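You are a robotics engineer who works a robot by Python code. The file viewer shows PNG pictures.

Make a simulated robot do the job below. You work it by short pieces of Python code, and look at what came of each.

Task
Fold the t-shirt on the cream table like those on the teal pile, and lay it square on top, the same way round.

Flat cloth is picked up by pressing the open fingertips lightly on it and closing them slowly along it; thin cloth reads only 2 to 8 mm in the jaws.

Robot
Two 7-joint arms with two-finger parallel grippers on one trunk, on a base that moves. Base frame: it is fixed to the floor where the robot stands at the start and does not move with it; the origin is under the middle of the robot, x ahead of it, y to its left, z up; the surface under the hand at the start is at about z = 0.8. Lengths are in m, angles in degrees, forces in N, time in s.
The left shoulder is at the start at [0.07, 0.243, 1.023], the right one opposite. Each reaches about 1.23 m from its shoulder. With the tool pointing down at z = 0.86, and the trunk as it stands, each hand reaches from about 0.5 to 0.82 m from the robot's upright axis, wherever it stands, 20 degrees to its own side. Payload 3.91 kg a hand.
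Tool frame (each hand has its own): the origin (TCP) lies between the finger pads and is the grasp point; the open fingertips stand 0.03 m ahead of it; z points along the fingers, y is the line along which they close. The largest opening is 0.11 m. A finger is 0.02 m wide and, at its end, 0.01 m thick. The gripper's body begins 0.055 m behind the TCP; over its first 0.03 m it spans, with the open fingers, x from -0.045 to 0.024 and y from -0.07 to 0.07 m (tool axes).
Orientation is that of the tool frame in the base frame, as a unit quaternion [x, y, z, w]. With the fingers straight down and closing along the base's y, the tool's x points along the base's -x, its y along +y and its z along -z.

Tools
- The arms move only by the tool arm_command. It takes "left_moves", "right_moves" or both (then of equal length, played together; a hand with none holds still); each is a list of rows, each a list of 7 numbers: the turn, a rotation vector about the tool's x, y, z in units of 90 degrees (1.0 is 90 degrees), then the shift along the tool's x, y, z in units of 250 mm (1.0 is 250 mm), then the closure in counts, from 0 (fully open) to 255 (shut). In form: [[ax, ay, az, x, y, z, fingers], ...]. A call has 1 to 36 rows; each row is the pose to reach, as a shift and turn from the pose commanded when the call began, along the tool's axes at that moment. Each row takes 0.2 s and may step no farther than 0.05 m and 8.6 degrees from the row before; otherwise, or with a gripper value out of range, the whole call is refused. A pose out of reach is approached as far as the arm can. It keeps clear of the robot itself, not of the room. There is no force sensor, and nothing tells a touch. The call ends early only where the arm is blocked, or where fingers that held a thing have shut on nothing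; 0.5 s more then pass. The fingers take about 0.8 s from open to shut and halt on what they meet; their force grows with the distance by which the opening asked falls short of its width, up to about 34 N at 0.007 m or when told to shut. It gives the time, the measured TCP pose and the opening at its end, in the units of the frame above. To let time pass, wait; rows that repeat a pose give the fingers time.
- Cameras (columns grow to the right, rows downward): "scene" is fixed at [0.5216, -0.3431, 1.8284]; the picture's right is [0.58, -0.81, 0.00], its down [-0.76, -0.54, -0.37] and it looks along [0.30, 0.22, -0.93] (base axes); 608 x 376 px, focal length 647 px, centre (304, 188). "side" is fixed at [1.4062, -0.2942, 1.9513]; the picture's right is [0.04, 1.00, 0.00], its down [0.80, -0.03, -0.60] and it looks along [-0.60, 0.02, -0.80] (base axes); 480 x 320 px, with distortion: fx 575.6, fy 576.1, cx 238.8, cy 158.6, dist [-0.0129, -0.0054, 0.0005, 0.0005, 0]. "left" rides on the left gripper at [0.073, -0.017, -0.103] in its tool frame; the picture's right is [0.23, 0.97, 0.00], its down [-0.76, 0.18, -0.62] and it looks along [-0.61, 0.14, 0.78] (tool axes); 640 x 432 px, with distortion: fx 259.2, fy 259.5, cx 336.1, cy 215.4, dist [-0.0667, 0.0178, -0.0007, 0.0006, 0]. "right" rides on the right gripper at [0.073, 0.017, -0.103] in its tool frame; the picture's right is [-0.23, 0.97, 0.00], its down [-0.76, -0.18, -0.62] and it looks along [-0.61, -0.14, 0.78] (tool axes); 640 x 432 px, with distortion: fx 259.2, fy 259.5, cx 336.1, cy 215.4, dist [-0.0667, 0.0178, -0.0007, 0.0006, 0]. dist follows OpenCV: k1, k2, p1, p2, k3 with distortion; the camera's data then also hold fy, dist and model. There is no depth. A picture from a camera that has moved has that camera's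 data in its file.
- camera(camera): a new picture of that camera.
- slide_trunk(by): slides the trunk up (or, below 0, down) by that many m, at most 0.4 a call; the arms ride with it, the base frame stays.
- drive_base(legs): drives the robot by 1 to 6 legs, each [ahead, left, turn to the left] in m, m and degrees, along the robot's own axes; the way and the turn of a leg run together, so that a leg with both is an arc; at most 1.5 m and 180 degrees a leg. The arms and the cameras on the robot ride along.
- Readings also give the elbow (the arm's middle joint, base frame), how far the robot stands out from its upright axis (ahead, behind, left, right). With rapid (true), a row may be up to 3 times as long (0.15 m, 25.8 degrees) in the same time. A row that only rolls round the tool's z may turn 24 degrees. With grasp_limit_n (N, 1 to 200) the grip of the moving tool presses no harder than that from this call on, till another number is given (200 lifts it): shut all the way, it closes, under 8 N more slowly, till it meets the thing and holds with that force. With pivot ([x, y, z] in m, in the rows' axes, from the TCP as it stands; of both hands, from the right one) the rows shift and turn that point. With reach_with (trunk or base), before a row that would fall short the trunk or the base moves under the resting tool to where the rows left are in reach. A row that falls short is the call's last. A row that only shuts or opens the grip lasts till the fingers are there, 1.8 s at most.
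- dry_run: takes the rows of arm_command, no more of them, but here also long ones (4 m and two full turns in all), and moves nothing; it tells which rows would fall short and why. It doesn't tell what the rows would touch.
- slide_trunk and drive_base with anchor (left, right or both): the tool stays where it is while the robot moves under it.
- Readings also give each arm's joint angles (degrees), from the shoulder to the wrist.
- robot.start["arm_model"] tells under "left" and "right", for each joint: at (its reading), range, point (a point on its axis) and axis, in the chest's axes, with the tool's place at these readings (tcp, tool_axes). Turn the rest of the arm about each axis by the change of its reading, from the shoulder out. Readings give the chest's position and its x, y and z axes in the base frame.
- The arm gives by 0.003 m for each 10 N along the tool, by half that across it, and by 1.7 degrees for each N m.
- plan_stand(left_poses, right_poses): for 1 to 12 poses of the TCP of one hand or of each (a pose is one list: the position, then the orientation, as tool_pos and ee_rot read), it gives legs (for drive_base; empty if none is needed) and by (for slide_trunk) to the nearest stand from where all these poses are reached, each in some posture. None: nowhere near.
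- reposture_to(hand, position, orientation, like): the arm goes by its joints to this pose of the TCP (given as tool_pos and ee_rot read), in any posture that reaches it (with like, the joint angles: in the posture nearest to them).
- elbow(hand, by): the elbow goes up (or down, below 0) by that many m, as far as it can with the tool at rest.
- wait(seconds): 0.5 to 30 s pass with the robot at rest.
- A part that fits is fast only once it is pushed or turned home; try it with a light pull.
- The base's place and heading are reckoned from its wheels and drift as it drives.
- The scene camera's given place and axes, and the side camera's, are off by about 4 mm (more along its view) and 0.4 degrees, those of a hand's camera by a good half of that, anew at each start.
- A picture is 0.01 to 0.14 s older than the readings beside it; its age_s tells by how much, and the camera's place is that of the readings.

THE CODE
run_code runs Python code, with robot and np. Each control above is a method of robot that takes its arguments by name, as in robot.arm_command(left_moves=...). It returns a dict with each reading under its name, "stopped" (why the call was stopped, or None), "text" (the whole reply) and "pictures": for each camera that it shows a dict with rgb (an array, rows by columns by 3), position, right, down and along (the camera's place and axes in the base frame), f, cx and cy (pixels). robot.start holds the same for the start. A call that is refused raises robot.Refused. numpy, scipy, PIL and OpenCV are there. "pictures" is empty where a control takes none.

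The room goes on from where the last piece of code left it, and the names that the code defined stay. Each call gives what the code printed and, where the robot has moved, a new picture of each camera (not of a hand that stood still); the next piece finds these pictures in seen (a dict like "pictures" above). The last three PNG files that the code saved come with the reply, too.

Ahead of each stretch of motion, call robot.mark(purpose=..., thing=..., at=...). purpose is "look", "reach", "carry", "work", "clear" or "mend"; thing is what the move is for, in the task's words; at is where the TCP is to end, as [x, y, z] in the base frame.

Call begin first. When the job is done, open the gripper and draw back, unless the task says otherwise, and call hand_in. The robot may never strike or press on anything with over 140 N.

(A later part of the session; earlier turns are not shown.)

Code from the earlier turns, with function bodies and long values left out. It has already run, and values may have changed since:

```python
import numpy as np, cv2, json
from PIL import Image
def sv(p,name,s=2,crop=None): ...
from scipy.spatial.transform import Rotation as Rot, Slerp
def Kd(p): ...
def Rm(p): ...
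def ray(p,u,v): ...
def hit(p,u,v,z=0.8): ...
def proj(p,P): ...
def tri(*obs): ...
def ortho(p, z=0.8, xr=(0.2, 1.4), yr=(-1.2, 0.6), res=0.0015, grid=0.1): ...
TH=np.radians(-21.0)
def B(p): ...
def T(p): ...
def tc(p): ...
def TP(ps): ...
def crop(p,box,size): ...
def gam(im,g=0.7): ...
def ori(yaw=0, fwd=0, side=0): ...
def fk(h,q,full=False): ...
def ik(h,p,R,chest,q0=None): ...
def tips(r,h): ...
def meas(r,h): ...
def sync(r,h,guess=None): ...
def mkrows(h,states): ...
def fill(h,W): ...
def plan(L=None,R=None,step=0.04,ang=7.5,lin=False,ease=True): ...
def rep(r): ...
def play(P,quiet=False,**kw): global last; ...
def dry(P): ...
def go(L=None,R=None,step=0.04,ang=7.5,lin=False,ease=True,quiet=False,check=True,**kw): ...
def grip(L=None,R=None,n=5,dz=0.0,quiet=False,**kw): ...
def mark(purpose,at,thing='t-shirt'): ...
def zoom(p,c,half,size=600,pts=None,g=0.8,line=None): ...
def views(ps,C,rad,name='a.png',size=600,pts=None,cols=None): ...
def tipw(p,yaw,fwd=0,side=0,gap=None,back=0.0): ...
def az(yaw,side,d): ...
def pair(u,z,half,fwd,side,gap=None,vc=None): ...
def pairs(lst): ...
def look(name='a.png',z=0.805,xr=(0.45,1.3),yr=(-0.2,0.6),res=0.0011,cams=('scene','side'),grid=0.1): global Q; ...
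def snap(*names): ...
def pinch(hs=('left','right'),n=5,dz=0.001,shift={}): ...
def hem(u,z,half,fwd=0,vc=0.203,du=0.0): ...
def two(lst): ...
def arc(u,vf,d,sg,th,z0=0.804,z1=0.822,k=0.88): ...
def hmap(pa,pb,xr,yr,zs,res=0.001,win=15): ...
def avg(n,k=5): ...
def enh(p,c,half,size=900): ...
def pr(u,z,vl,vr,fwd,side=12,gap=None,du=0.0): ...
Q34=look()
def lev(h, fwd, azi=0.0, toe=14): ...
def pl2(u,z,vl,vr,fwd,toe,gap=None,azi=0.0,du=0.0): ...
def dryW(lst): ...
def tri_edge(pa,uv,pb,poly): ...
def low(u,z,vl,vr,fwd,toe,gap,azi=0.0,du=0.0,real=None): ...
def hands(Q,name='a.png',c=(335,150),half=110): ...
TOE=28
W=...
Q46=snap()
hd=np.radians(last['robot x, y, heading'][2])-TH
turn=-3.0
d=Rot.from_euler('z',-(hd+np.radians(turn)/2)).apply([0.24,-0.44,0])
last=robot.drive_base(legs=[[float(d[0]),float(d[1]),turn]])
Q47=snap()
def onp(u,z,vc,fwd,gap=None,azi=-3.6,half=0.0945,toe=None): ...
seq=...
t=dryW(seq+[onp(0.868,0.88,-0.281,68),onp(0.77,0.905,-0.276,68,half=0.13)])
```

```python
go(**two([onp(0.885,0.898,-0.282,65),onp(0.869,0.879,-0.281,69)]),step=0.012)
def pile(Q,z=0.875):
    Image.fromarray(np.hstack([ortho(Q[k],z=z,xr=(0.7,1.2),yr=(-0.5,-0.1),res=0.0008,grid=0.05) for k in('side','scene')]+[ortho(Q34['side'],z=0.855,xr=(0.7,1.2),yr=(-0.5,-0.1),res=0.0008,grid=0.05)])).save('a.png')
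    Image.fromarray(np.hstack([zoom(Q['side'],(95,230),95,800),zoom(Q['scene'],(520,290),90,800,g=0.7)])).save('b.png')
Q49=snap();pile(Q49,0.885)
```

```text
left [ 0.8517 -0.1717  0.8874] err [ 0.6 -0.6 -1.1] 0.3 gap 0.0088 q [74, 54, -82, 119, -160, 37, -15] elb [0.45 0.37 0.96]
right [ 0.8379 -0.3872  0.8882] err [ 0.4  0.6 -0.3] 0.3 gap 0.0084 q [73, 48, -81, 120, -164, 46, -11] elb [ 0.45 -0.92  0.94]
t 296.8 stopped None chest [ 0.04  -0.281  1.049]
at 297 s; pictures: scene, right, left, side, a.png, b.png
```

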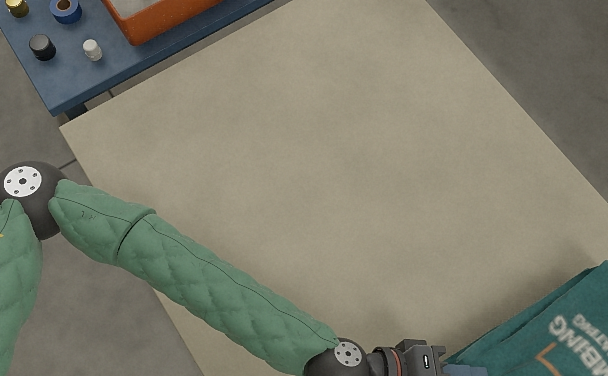

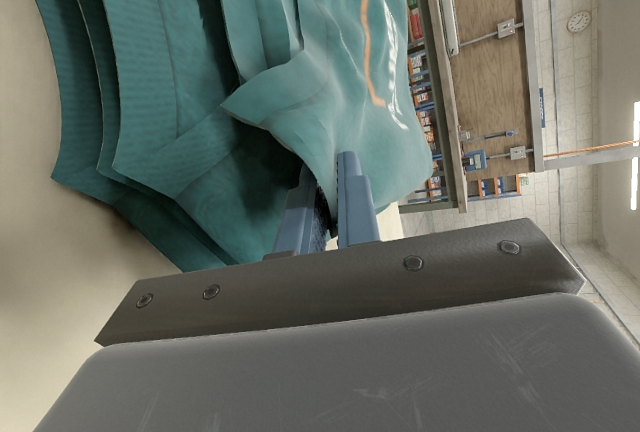

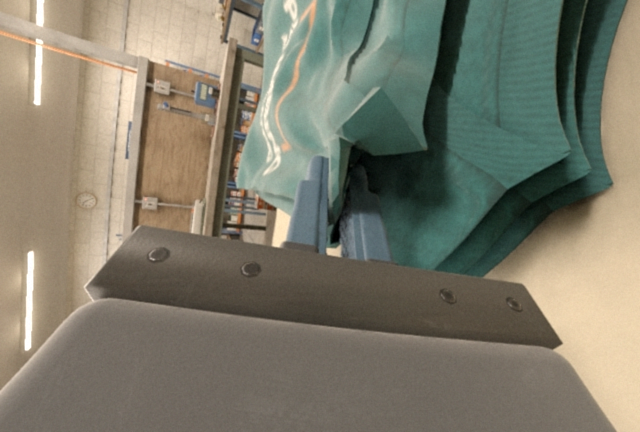

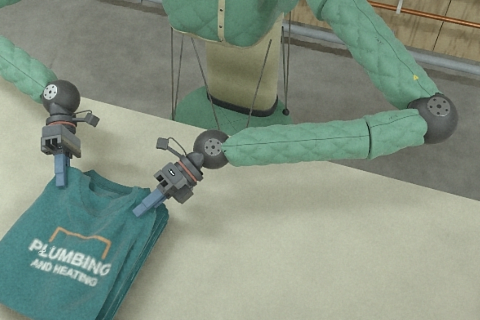

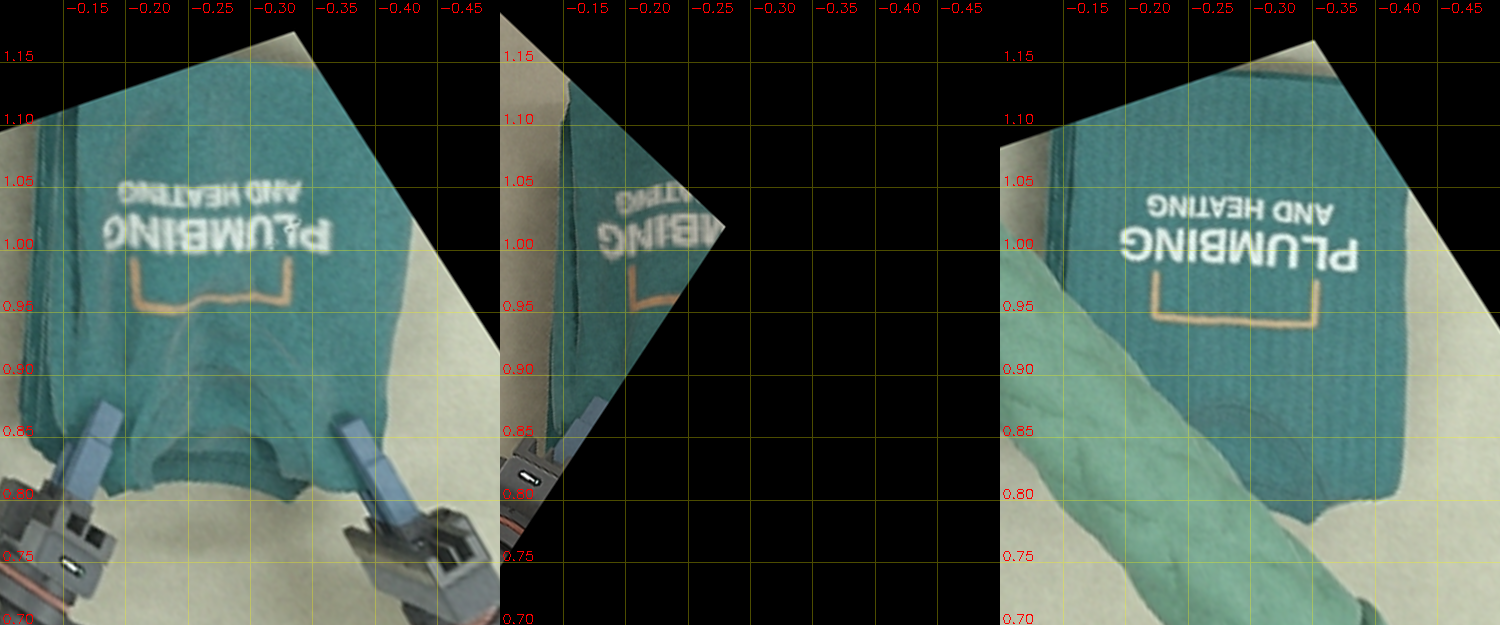

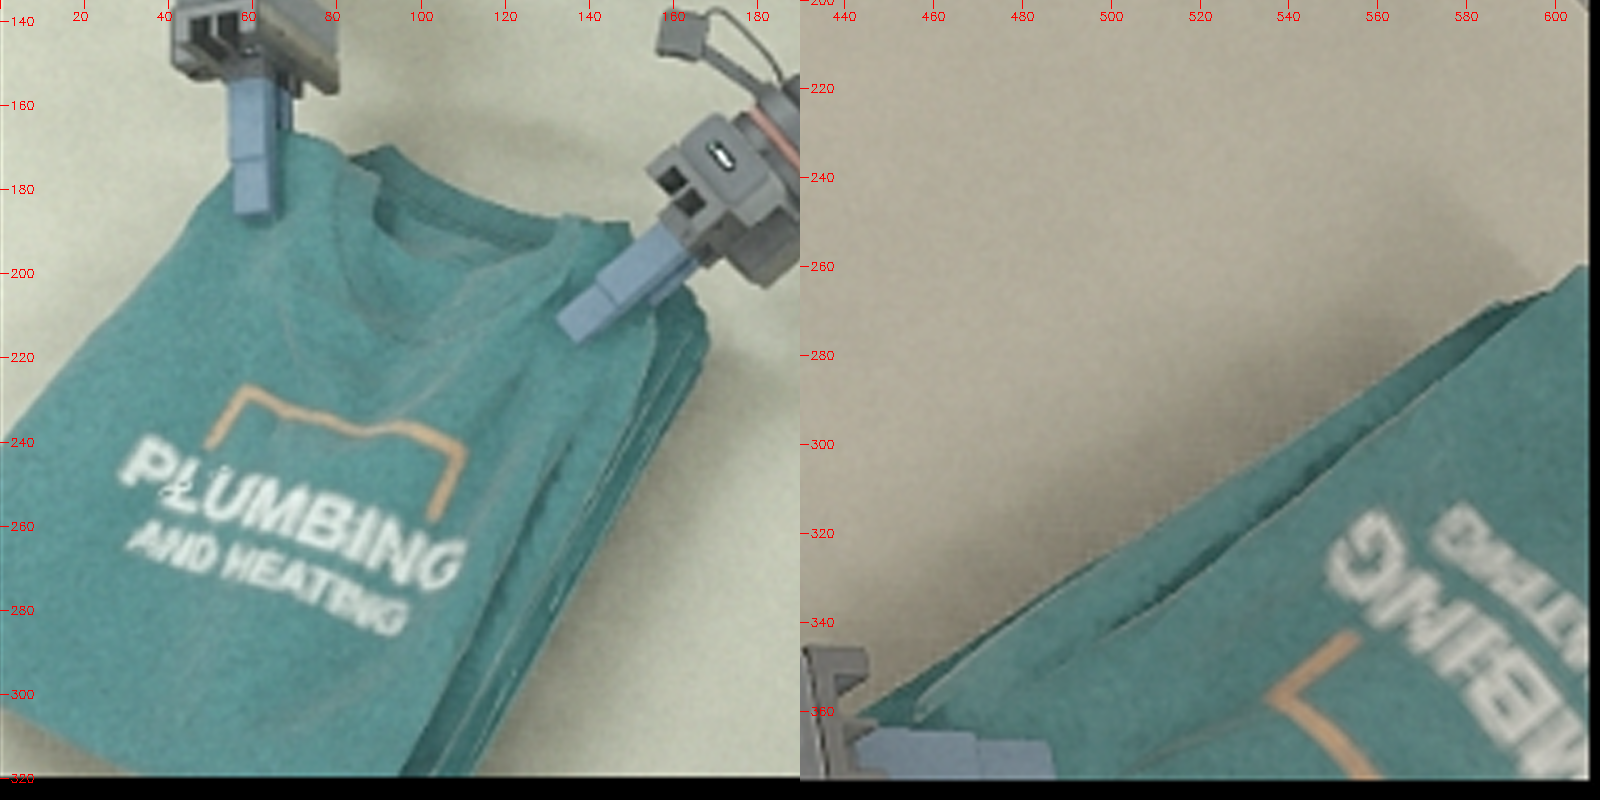

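```python
go(**two([onp(0.857,0.877,-0.281,69,half=0.097)]),step=0.008)
mark('clear',onp(0.76,0.89,-0.275,69,half=0.145)[0],'folded t-shirt')
go(**two([onp(0.859,0.885,-0.281,69,0.03,half=0.097)]),step=0.01,ease=False,quiet=True)
go(**two([onp(0.82,0.886,-0.279,68,0.033,half=0.118),onp(0.765,0.895,-0.275,64,0.04,half=0.147)]),step=0.014)
Q50=snap();pile(Q50,0.88)
```

```text
left [ 0.8401 -0.1691  0.8855] err [ 0.8 -0.5 -1. ] 0.3 gap 0.0088 q [74, 55, -82, 120, -160, 37, -15] elb [0.45 0.37 0.96]
right [ 0.8252 -0.3896  0.8857] err [-0.1  0.7 -0.8] 0.2 gap 0.0084 q [70, 49, -78, 122, -164, 48, -13] elb [ 0.44 -0.92  0.93]
t 301.0 stopped None chest [ 0.04  -0.281  1.049]
left [ 0.7522 -0.1129  0.9052] err [ 0.9 -0.2 -1.4] 0.3 gap 0.0407 q [76, 66, -83, 131, -151, 39, -17] elb [0.37 0.43 0.99]
right [ 0.7318 -0.4339  0.9056] err [ 0.7  0.4 -1. ] 0.1 gap 0.0405 q [71, 58, -77, 134, -157, 52, -13] elb [ 0.38 -0.98  0.95]
t 304.5 stopped None chest [ 0.038 -0.281  1.05 ]
at 305 s; pictures: scene, right, left, side, a.png, b.png
```

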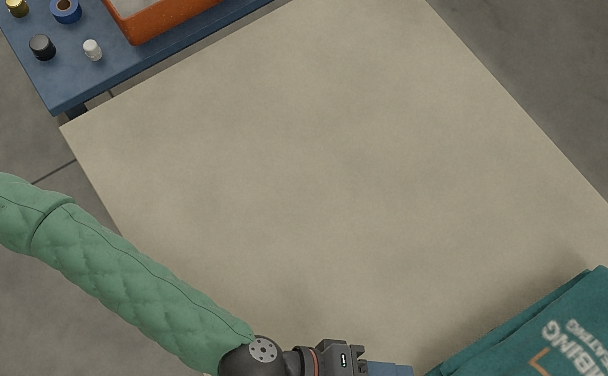

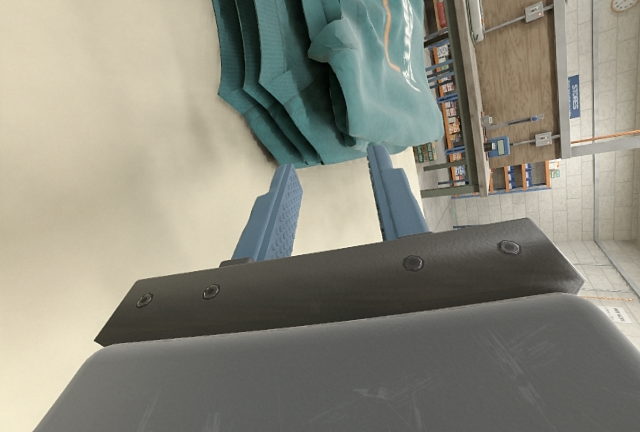

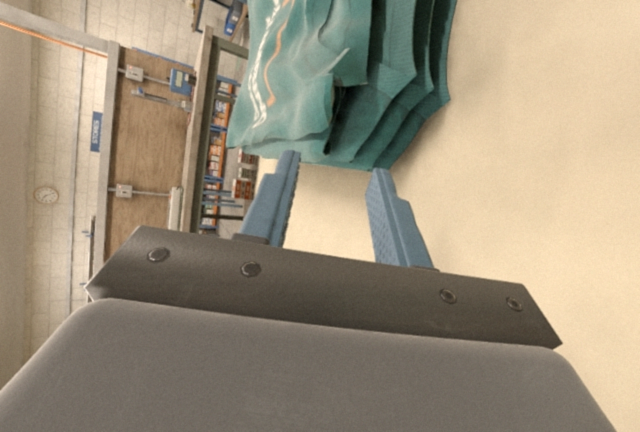

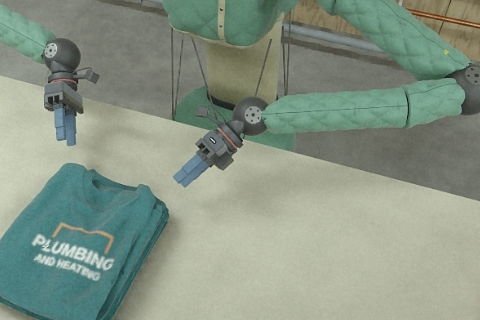

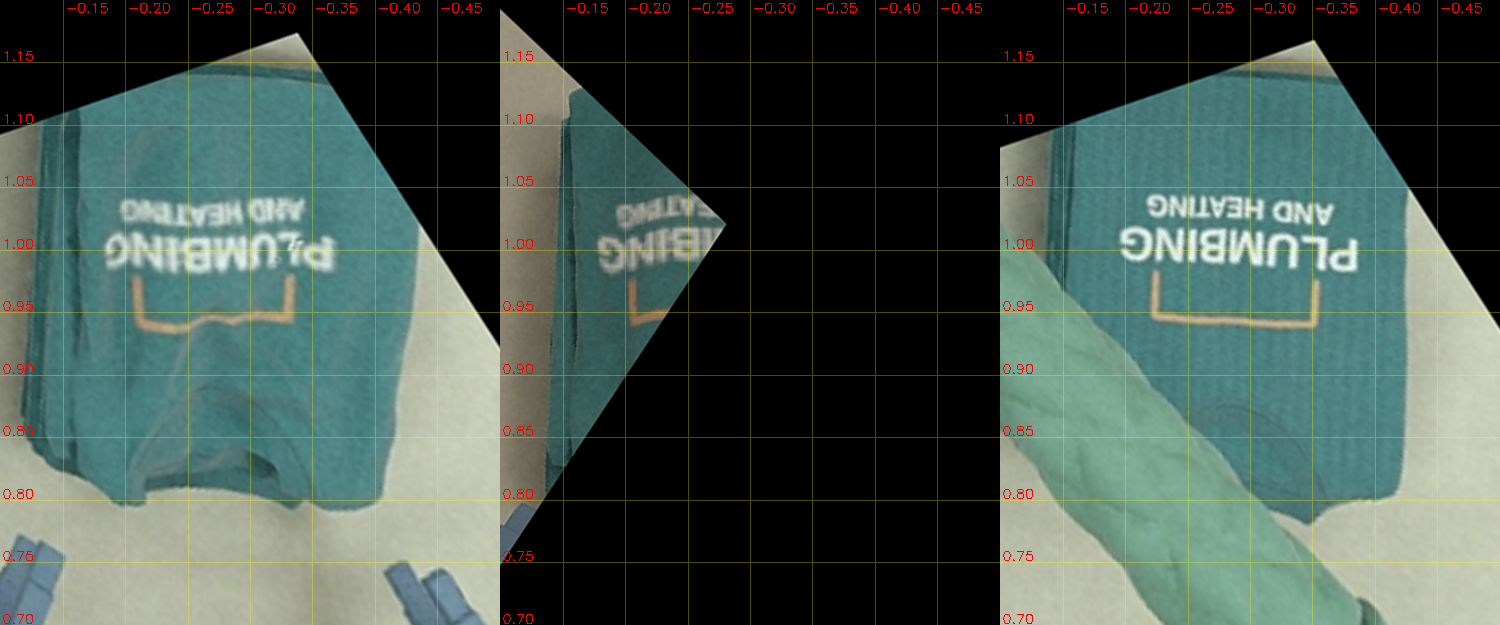

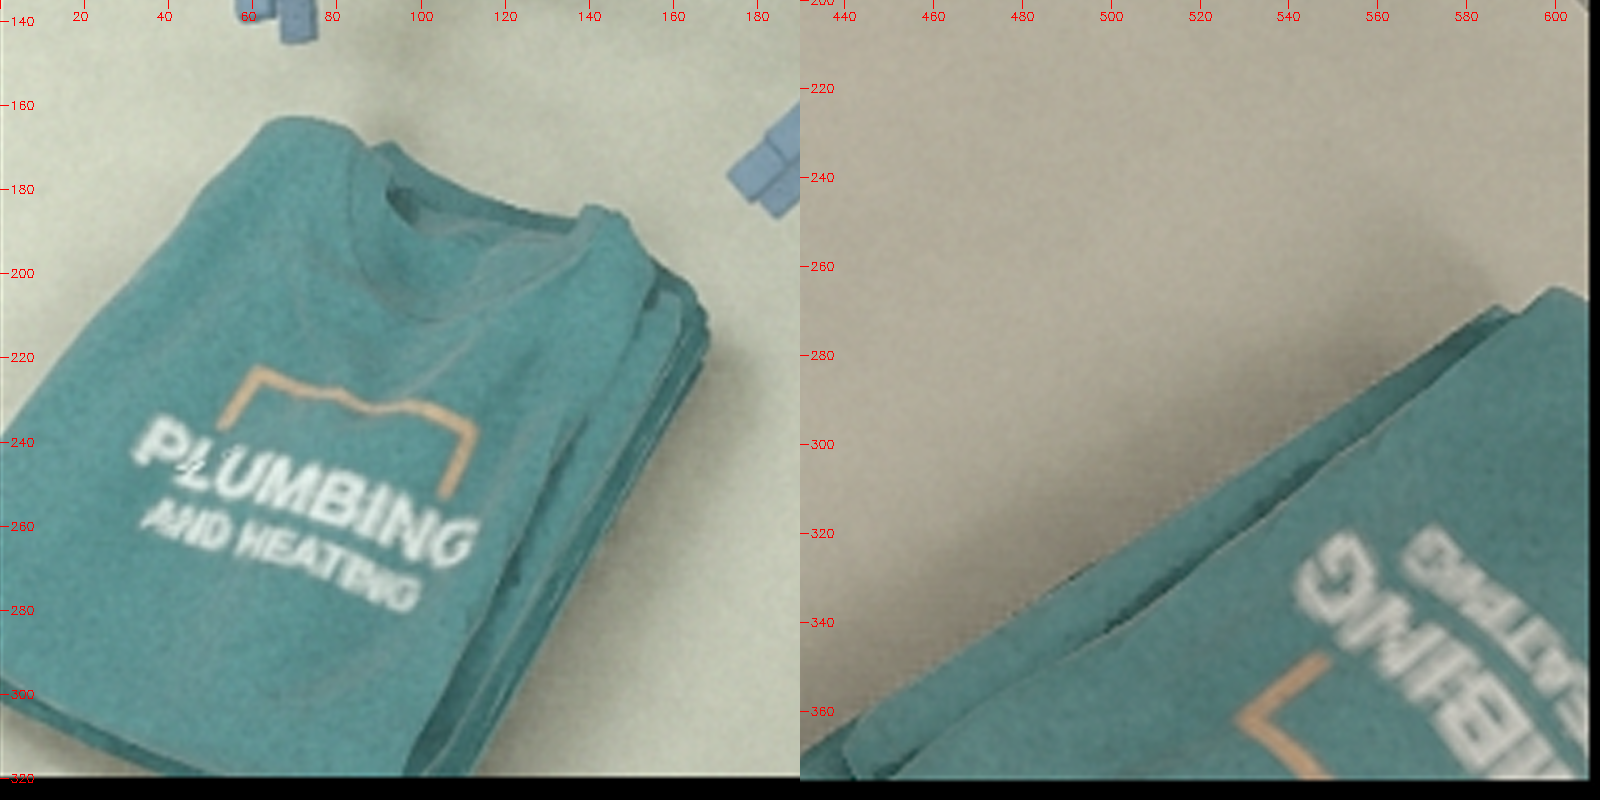

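```python
w1=onp(0.755,0.95,-0.278,56,0.05,half=0.15)
w2=onp(0.77,1.13,-0.28,32,0.08,half=0.17)
print(w1,w2)
mark('clear',np.array([0.77,-0.11,1.13]))
go(**two([w1,w2]))
Q51=Q=snap(); pile(Q,0.88)
Image.fromarray(np.hstack([ortho(Q[k],z=0.875,xr=(0.7,1.2),yr=(-0.5,-0.1),res=0.0008,grid=0.05) for k in('left','right')])).save('c.png')
```

```text
([np.float64(0.7433863598014222), np.float64(-0.1128607620443533), np.float64(0.964812140826406), np.float64(71.2966598010443), np.float64(48.704877183986106), np.float64(-35.743777149293635), 0.05], [np.float64(0.7227805021484096), np.float64(-0.4403814906550082), np.float64(0.9648121408408262), np.float64(-78.49665980214118), np.float64(52.80070782366014), np.float64(29.357587024471623), 0.05]) ([np.float64(0.7675497093336346), np.float64(-0.09539772767641513), np.float64(1.1524634607538793), np.float64(78.22134637792492), np.float64(27.401823180616244), np.float64(-31.18712429082028), 0.08], [np.float64(0.7444322219226644), np.float64(-0.4628395294848085), np.float64(1.152463452419544), np.float64(-85.42134797725264), np.float64(31.094556746960944), np.float64(27.506856778145043), 0.08])
left [ 0.7677 -0.0961  1.152 ] err [ 0.2 -0.7 -0.5] 0.2 gap 0.0781 q [104, 59, -78, 115, -82, 68, -40] elb [0.42 0.4  1.13]
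right [ 0.7439 -0.4629  1.1515] err [-0.5 -0.  -1. ] 0.3 gap 0.0803 q [98, 54, -70, 118, -90, 72, -30] elb [ 0.42 -0.95  1.11]
t 306.7 stopped None chest [ 0.039 -0.281  1.047]
at 307 s; pictures: scene, right, left, side, a.png, b.png, c.png
```

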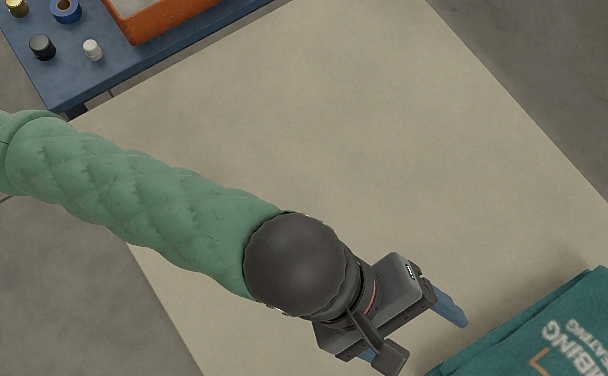

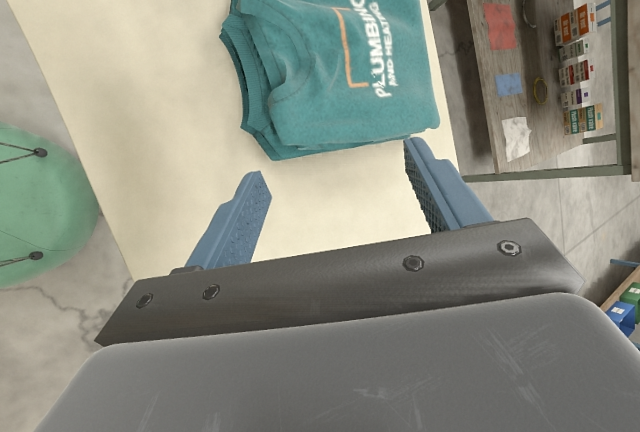

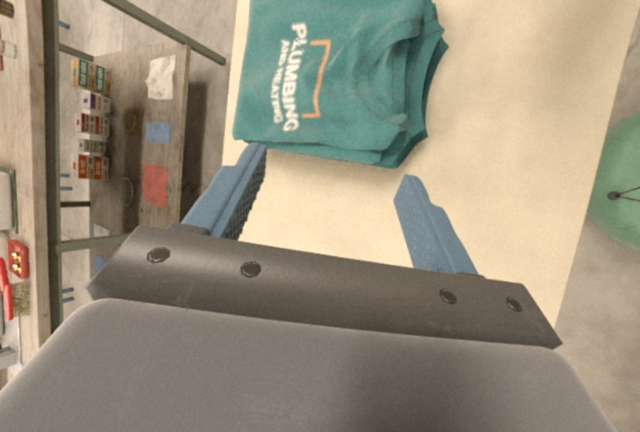

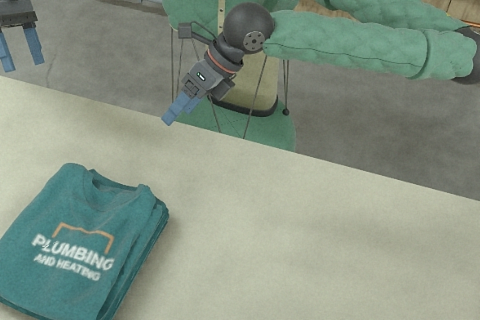

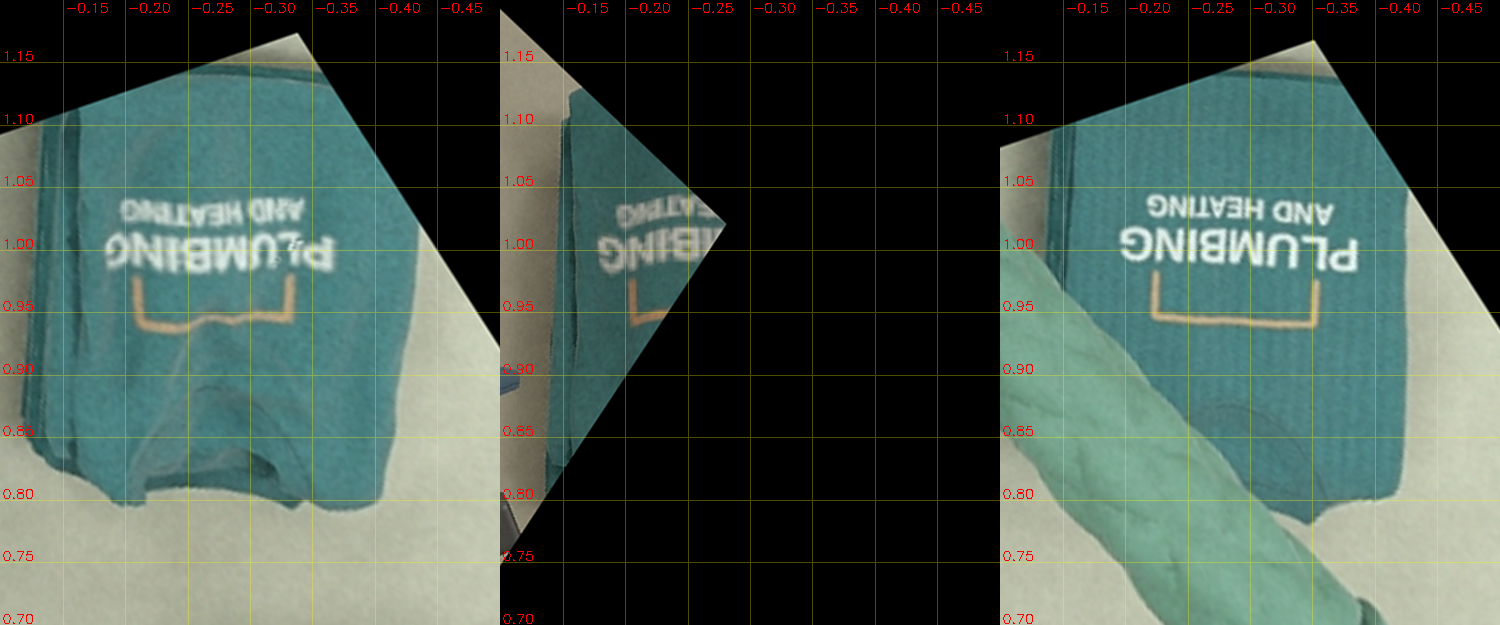

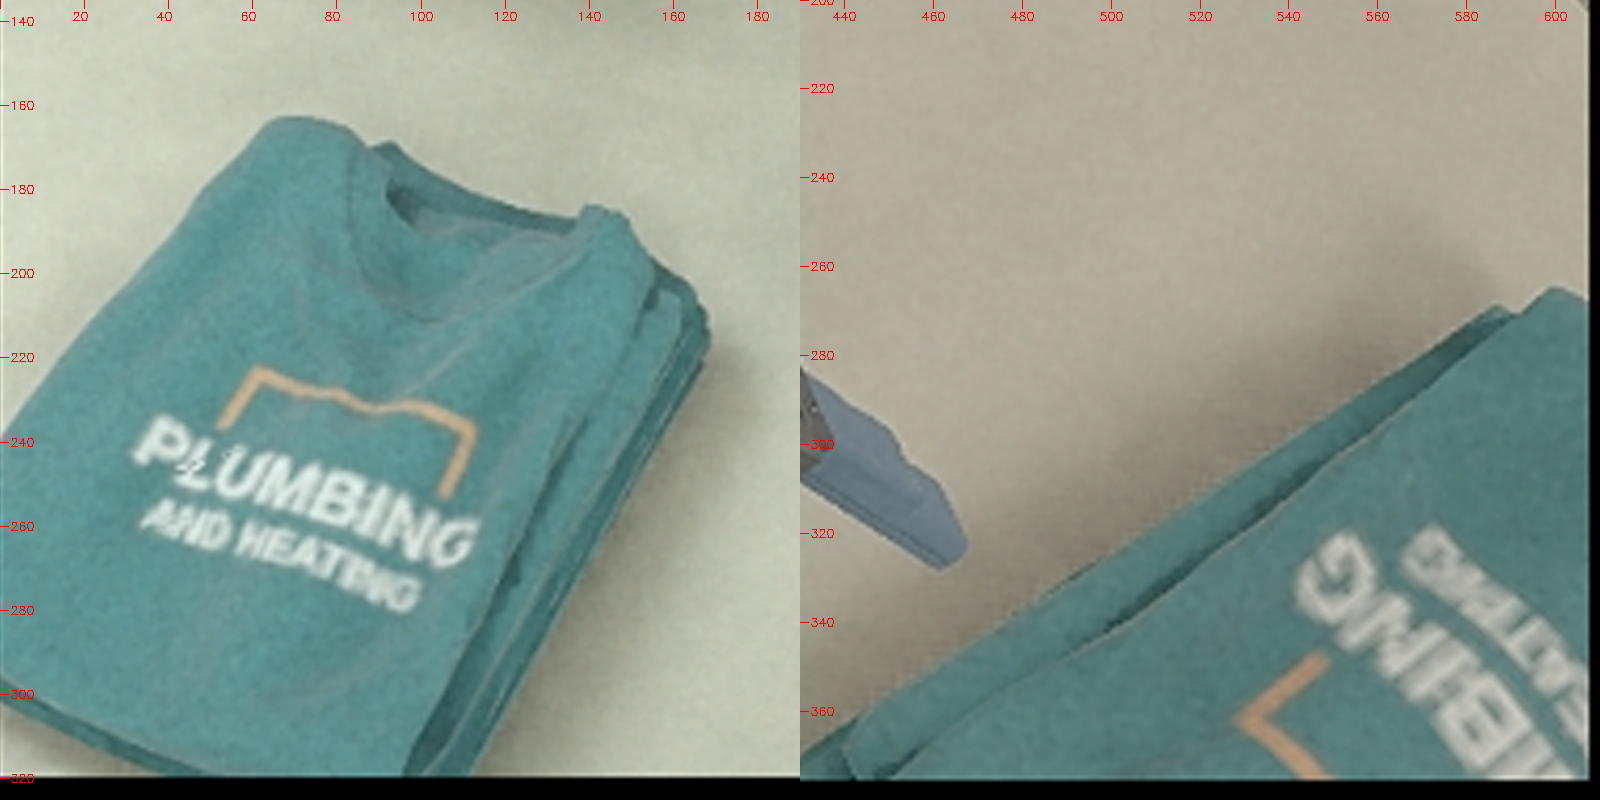

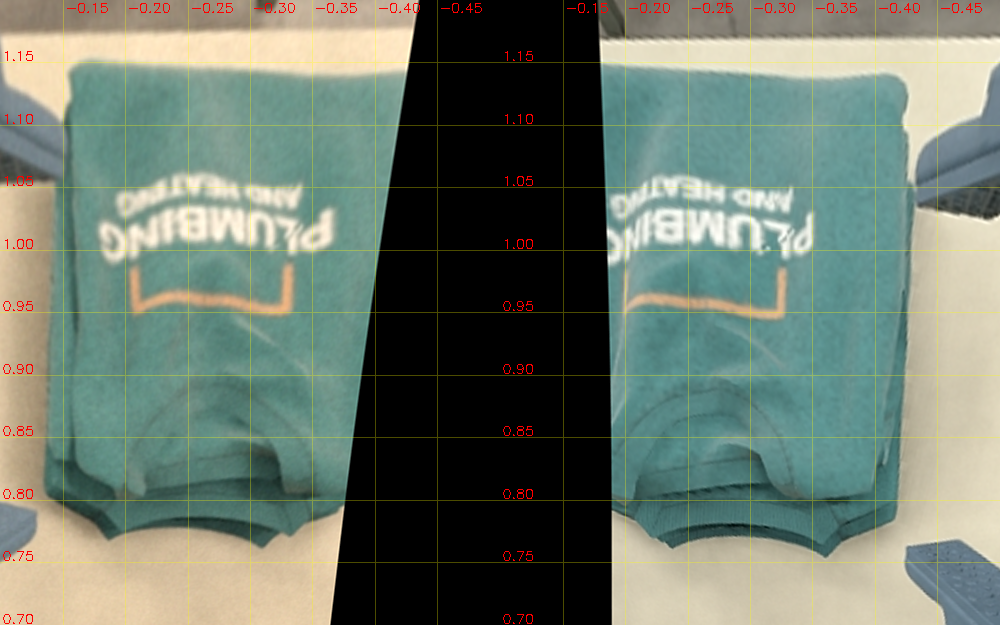

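```python
Image.fromarray(np.hstack([zoom(Q['left'],(340,90),120,800),zoom(Q['right'],(330,80),120,800)])).save('a.png')
rows=[]
for z in (0.875,0.89,0.905):
    rows.append(np.hstack([ortho(Q[k],z=z,xr=(0.88,1.08),yr=(-0.42,-0.14),res=0.0006,grid=0.05) for k in('side','left','right')]))
Image.fromarray(np.vstack(rows)).save('b.png')
```

```text
at 307 s; pictures: a.png, b.png
```

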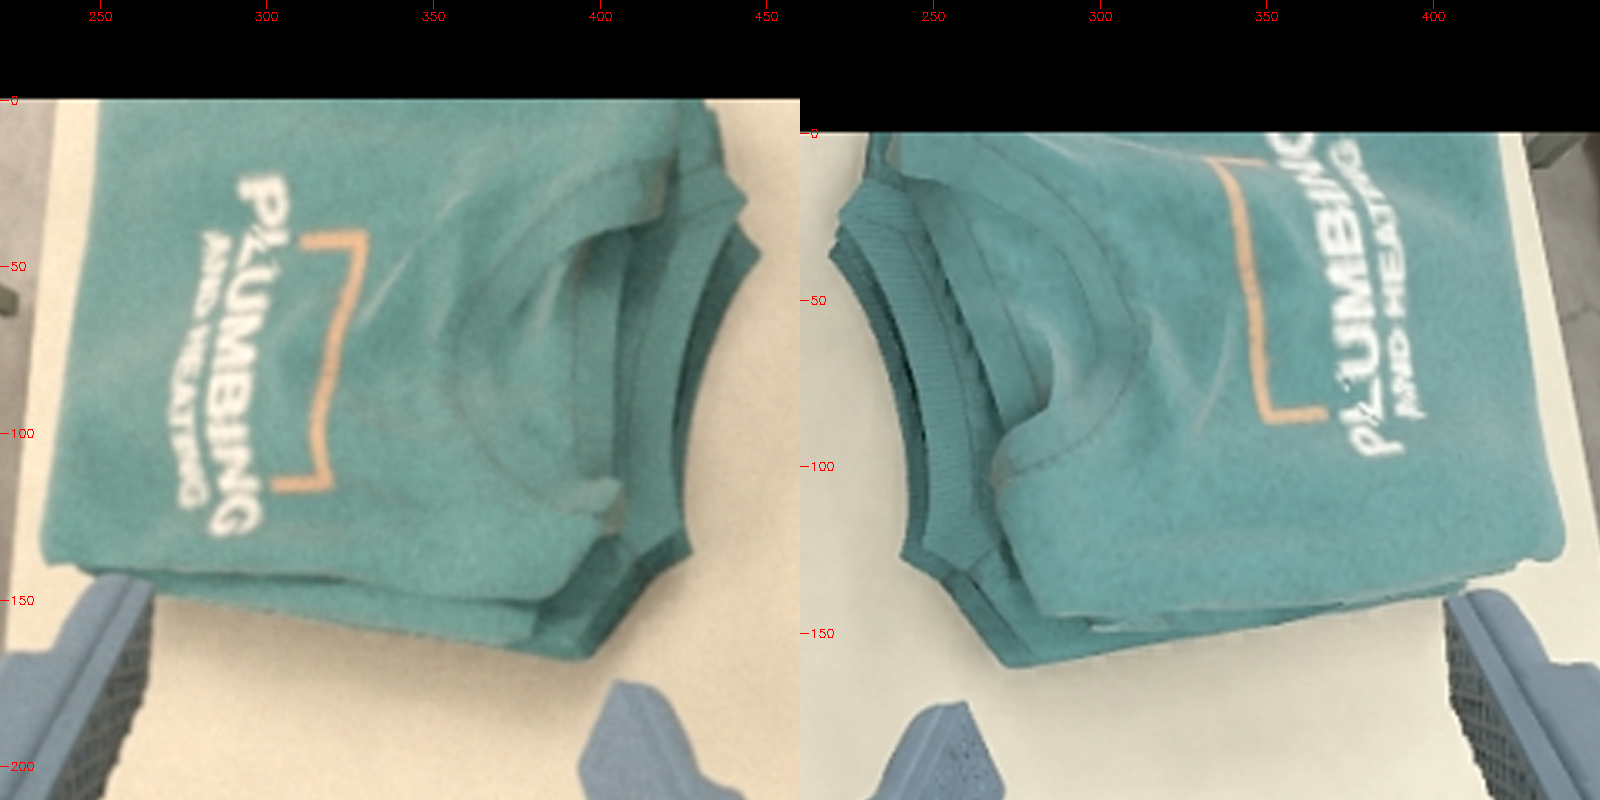

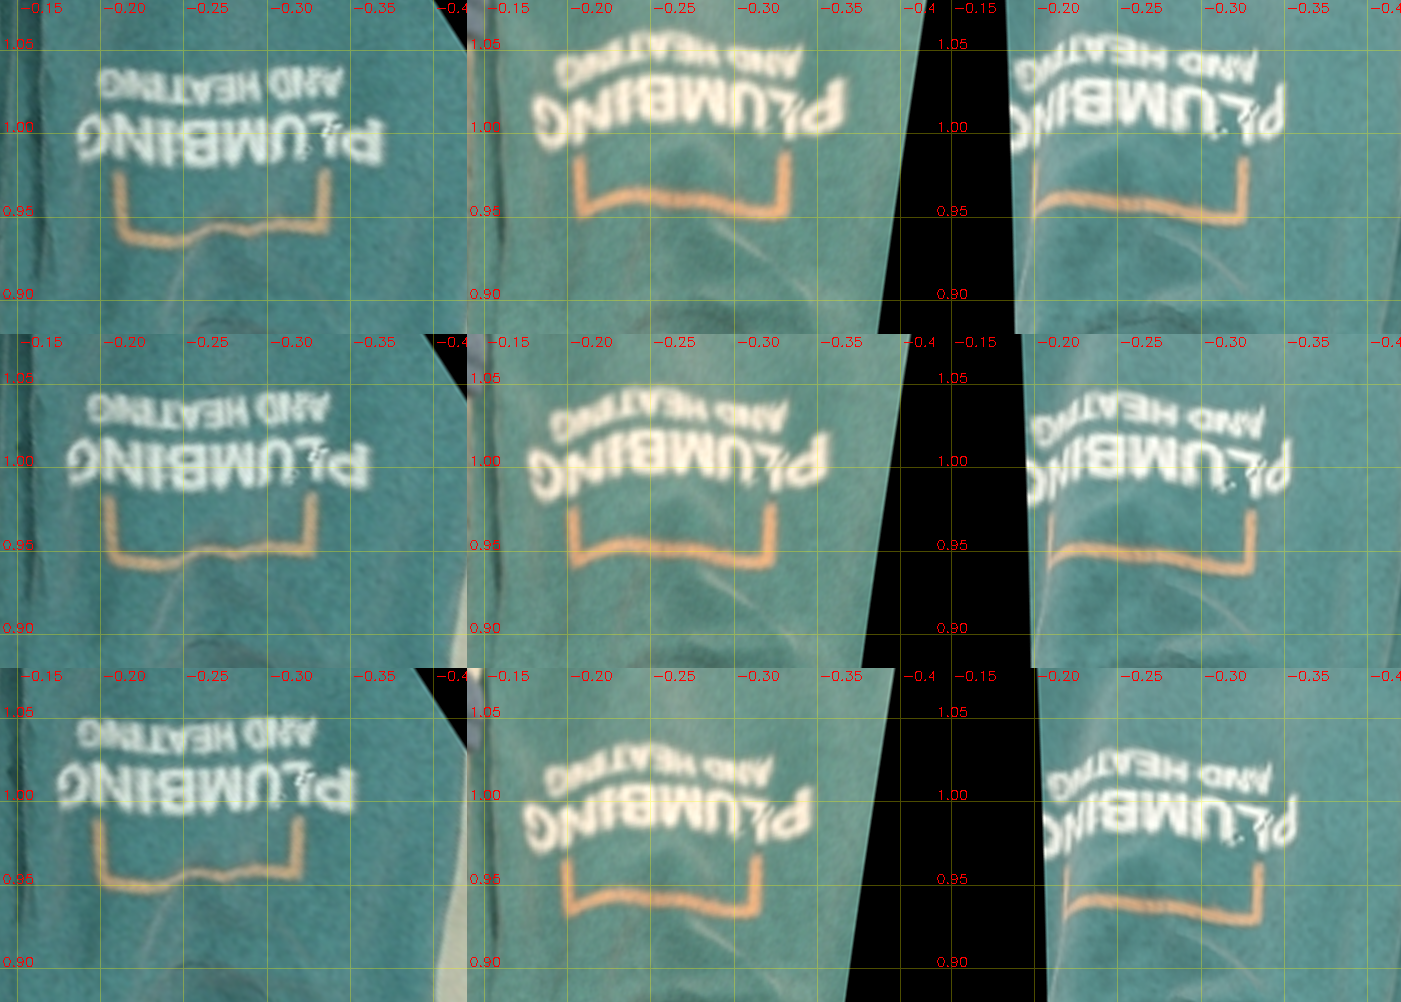

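Request:
hand_in()

```text
Handed in.
```

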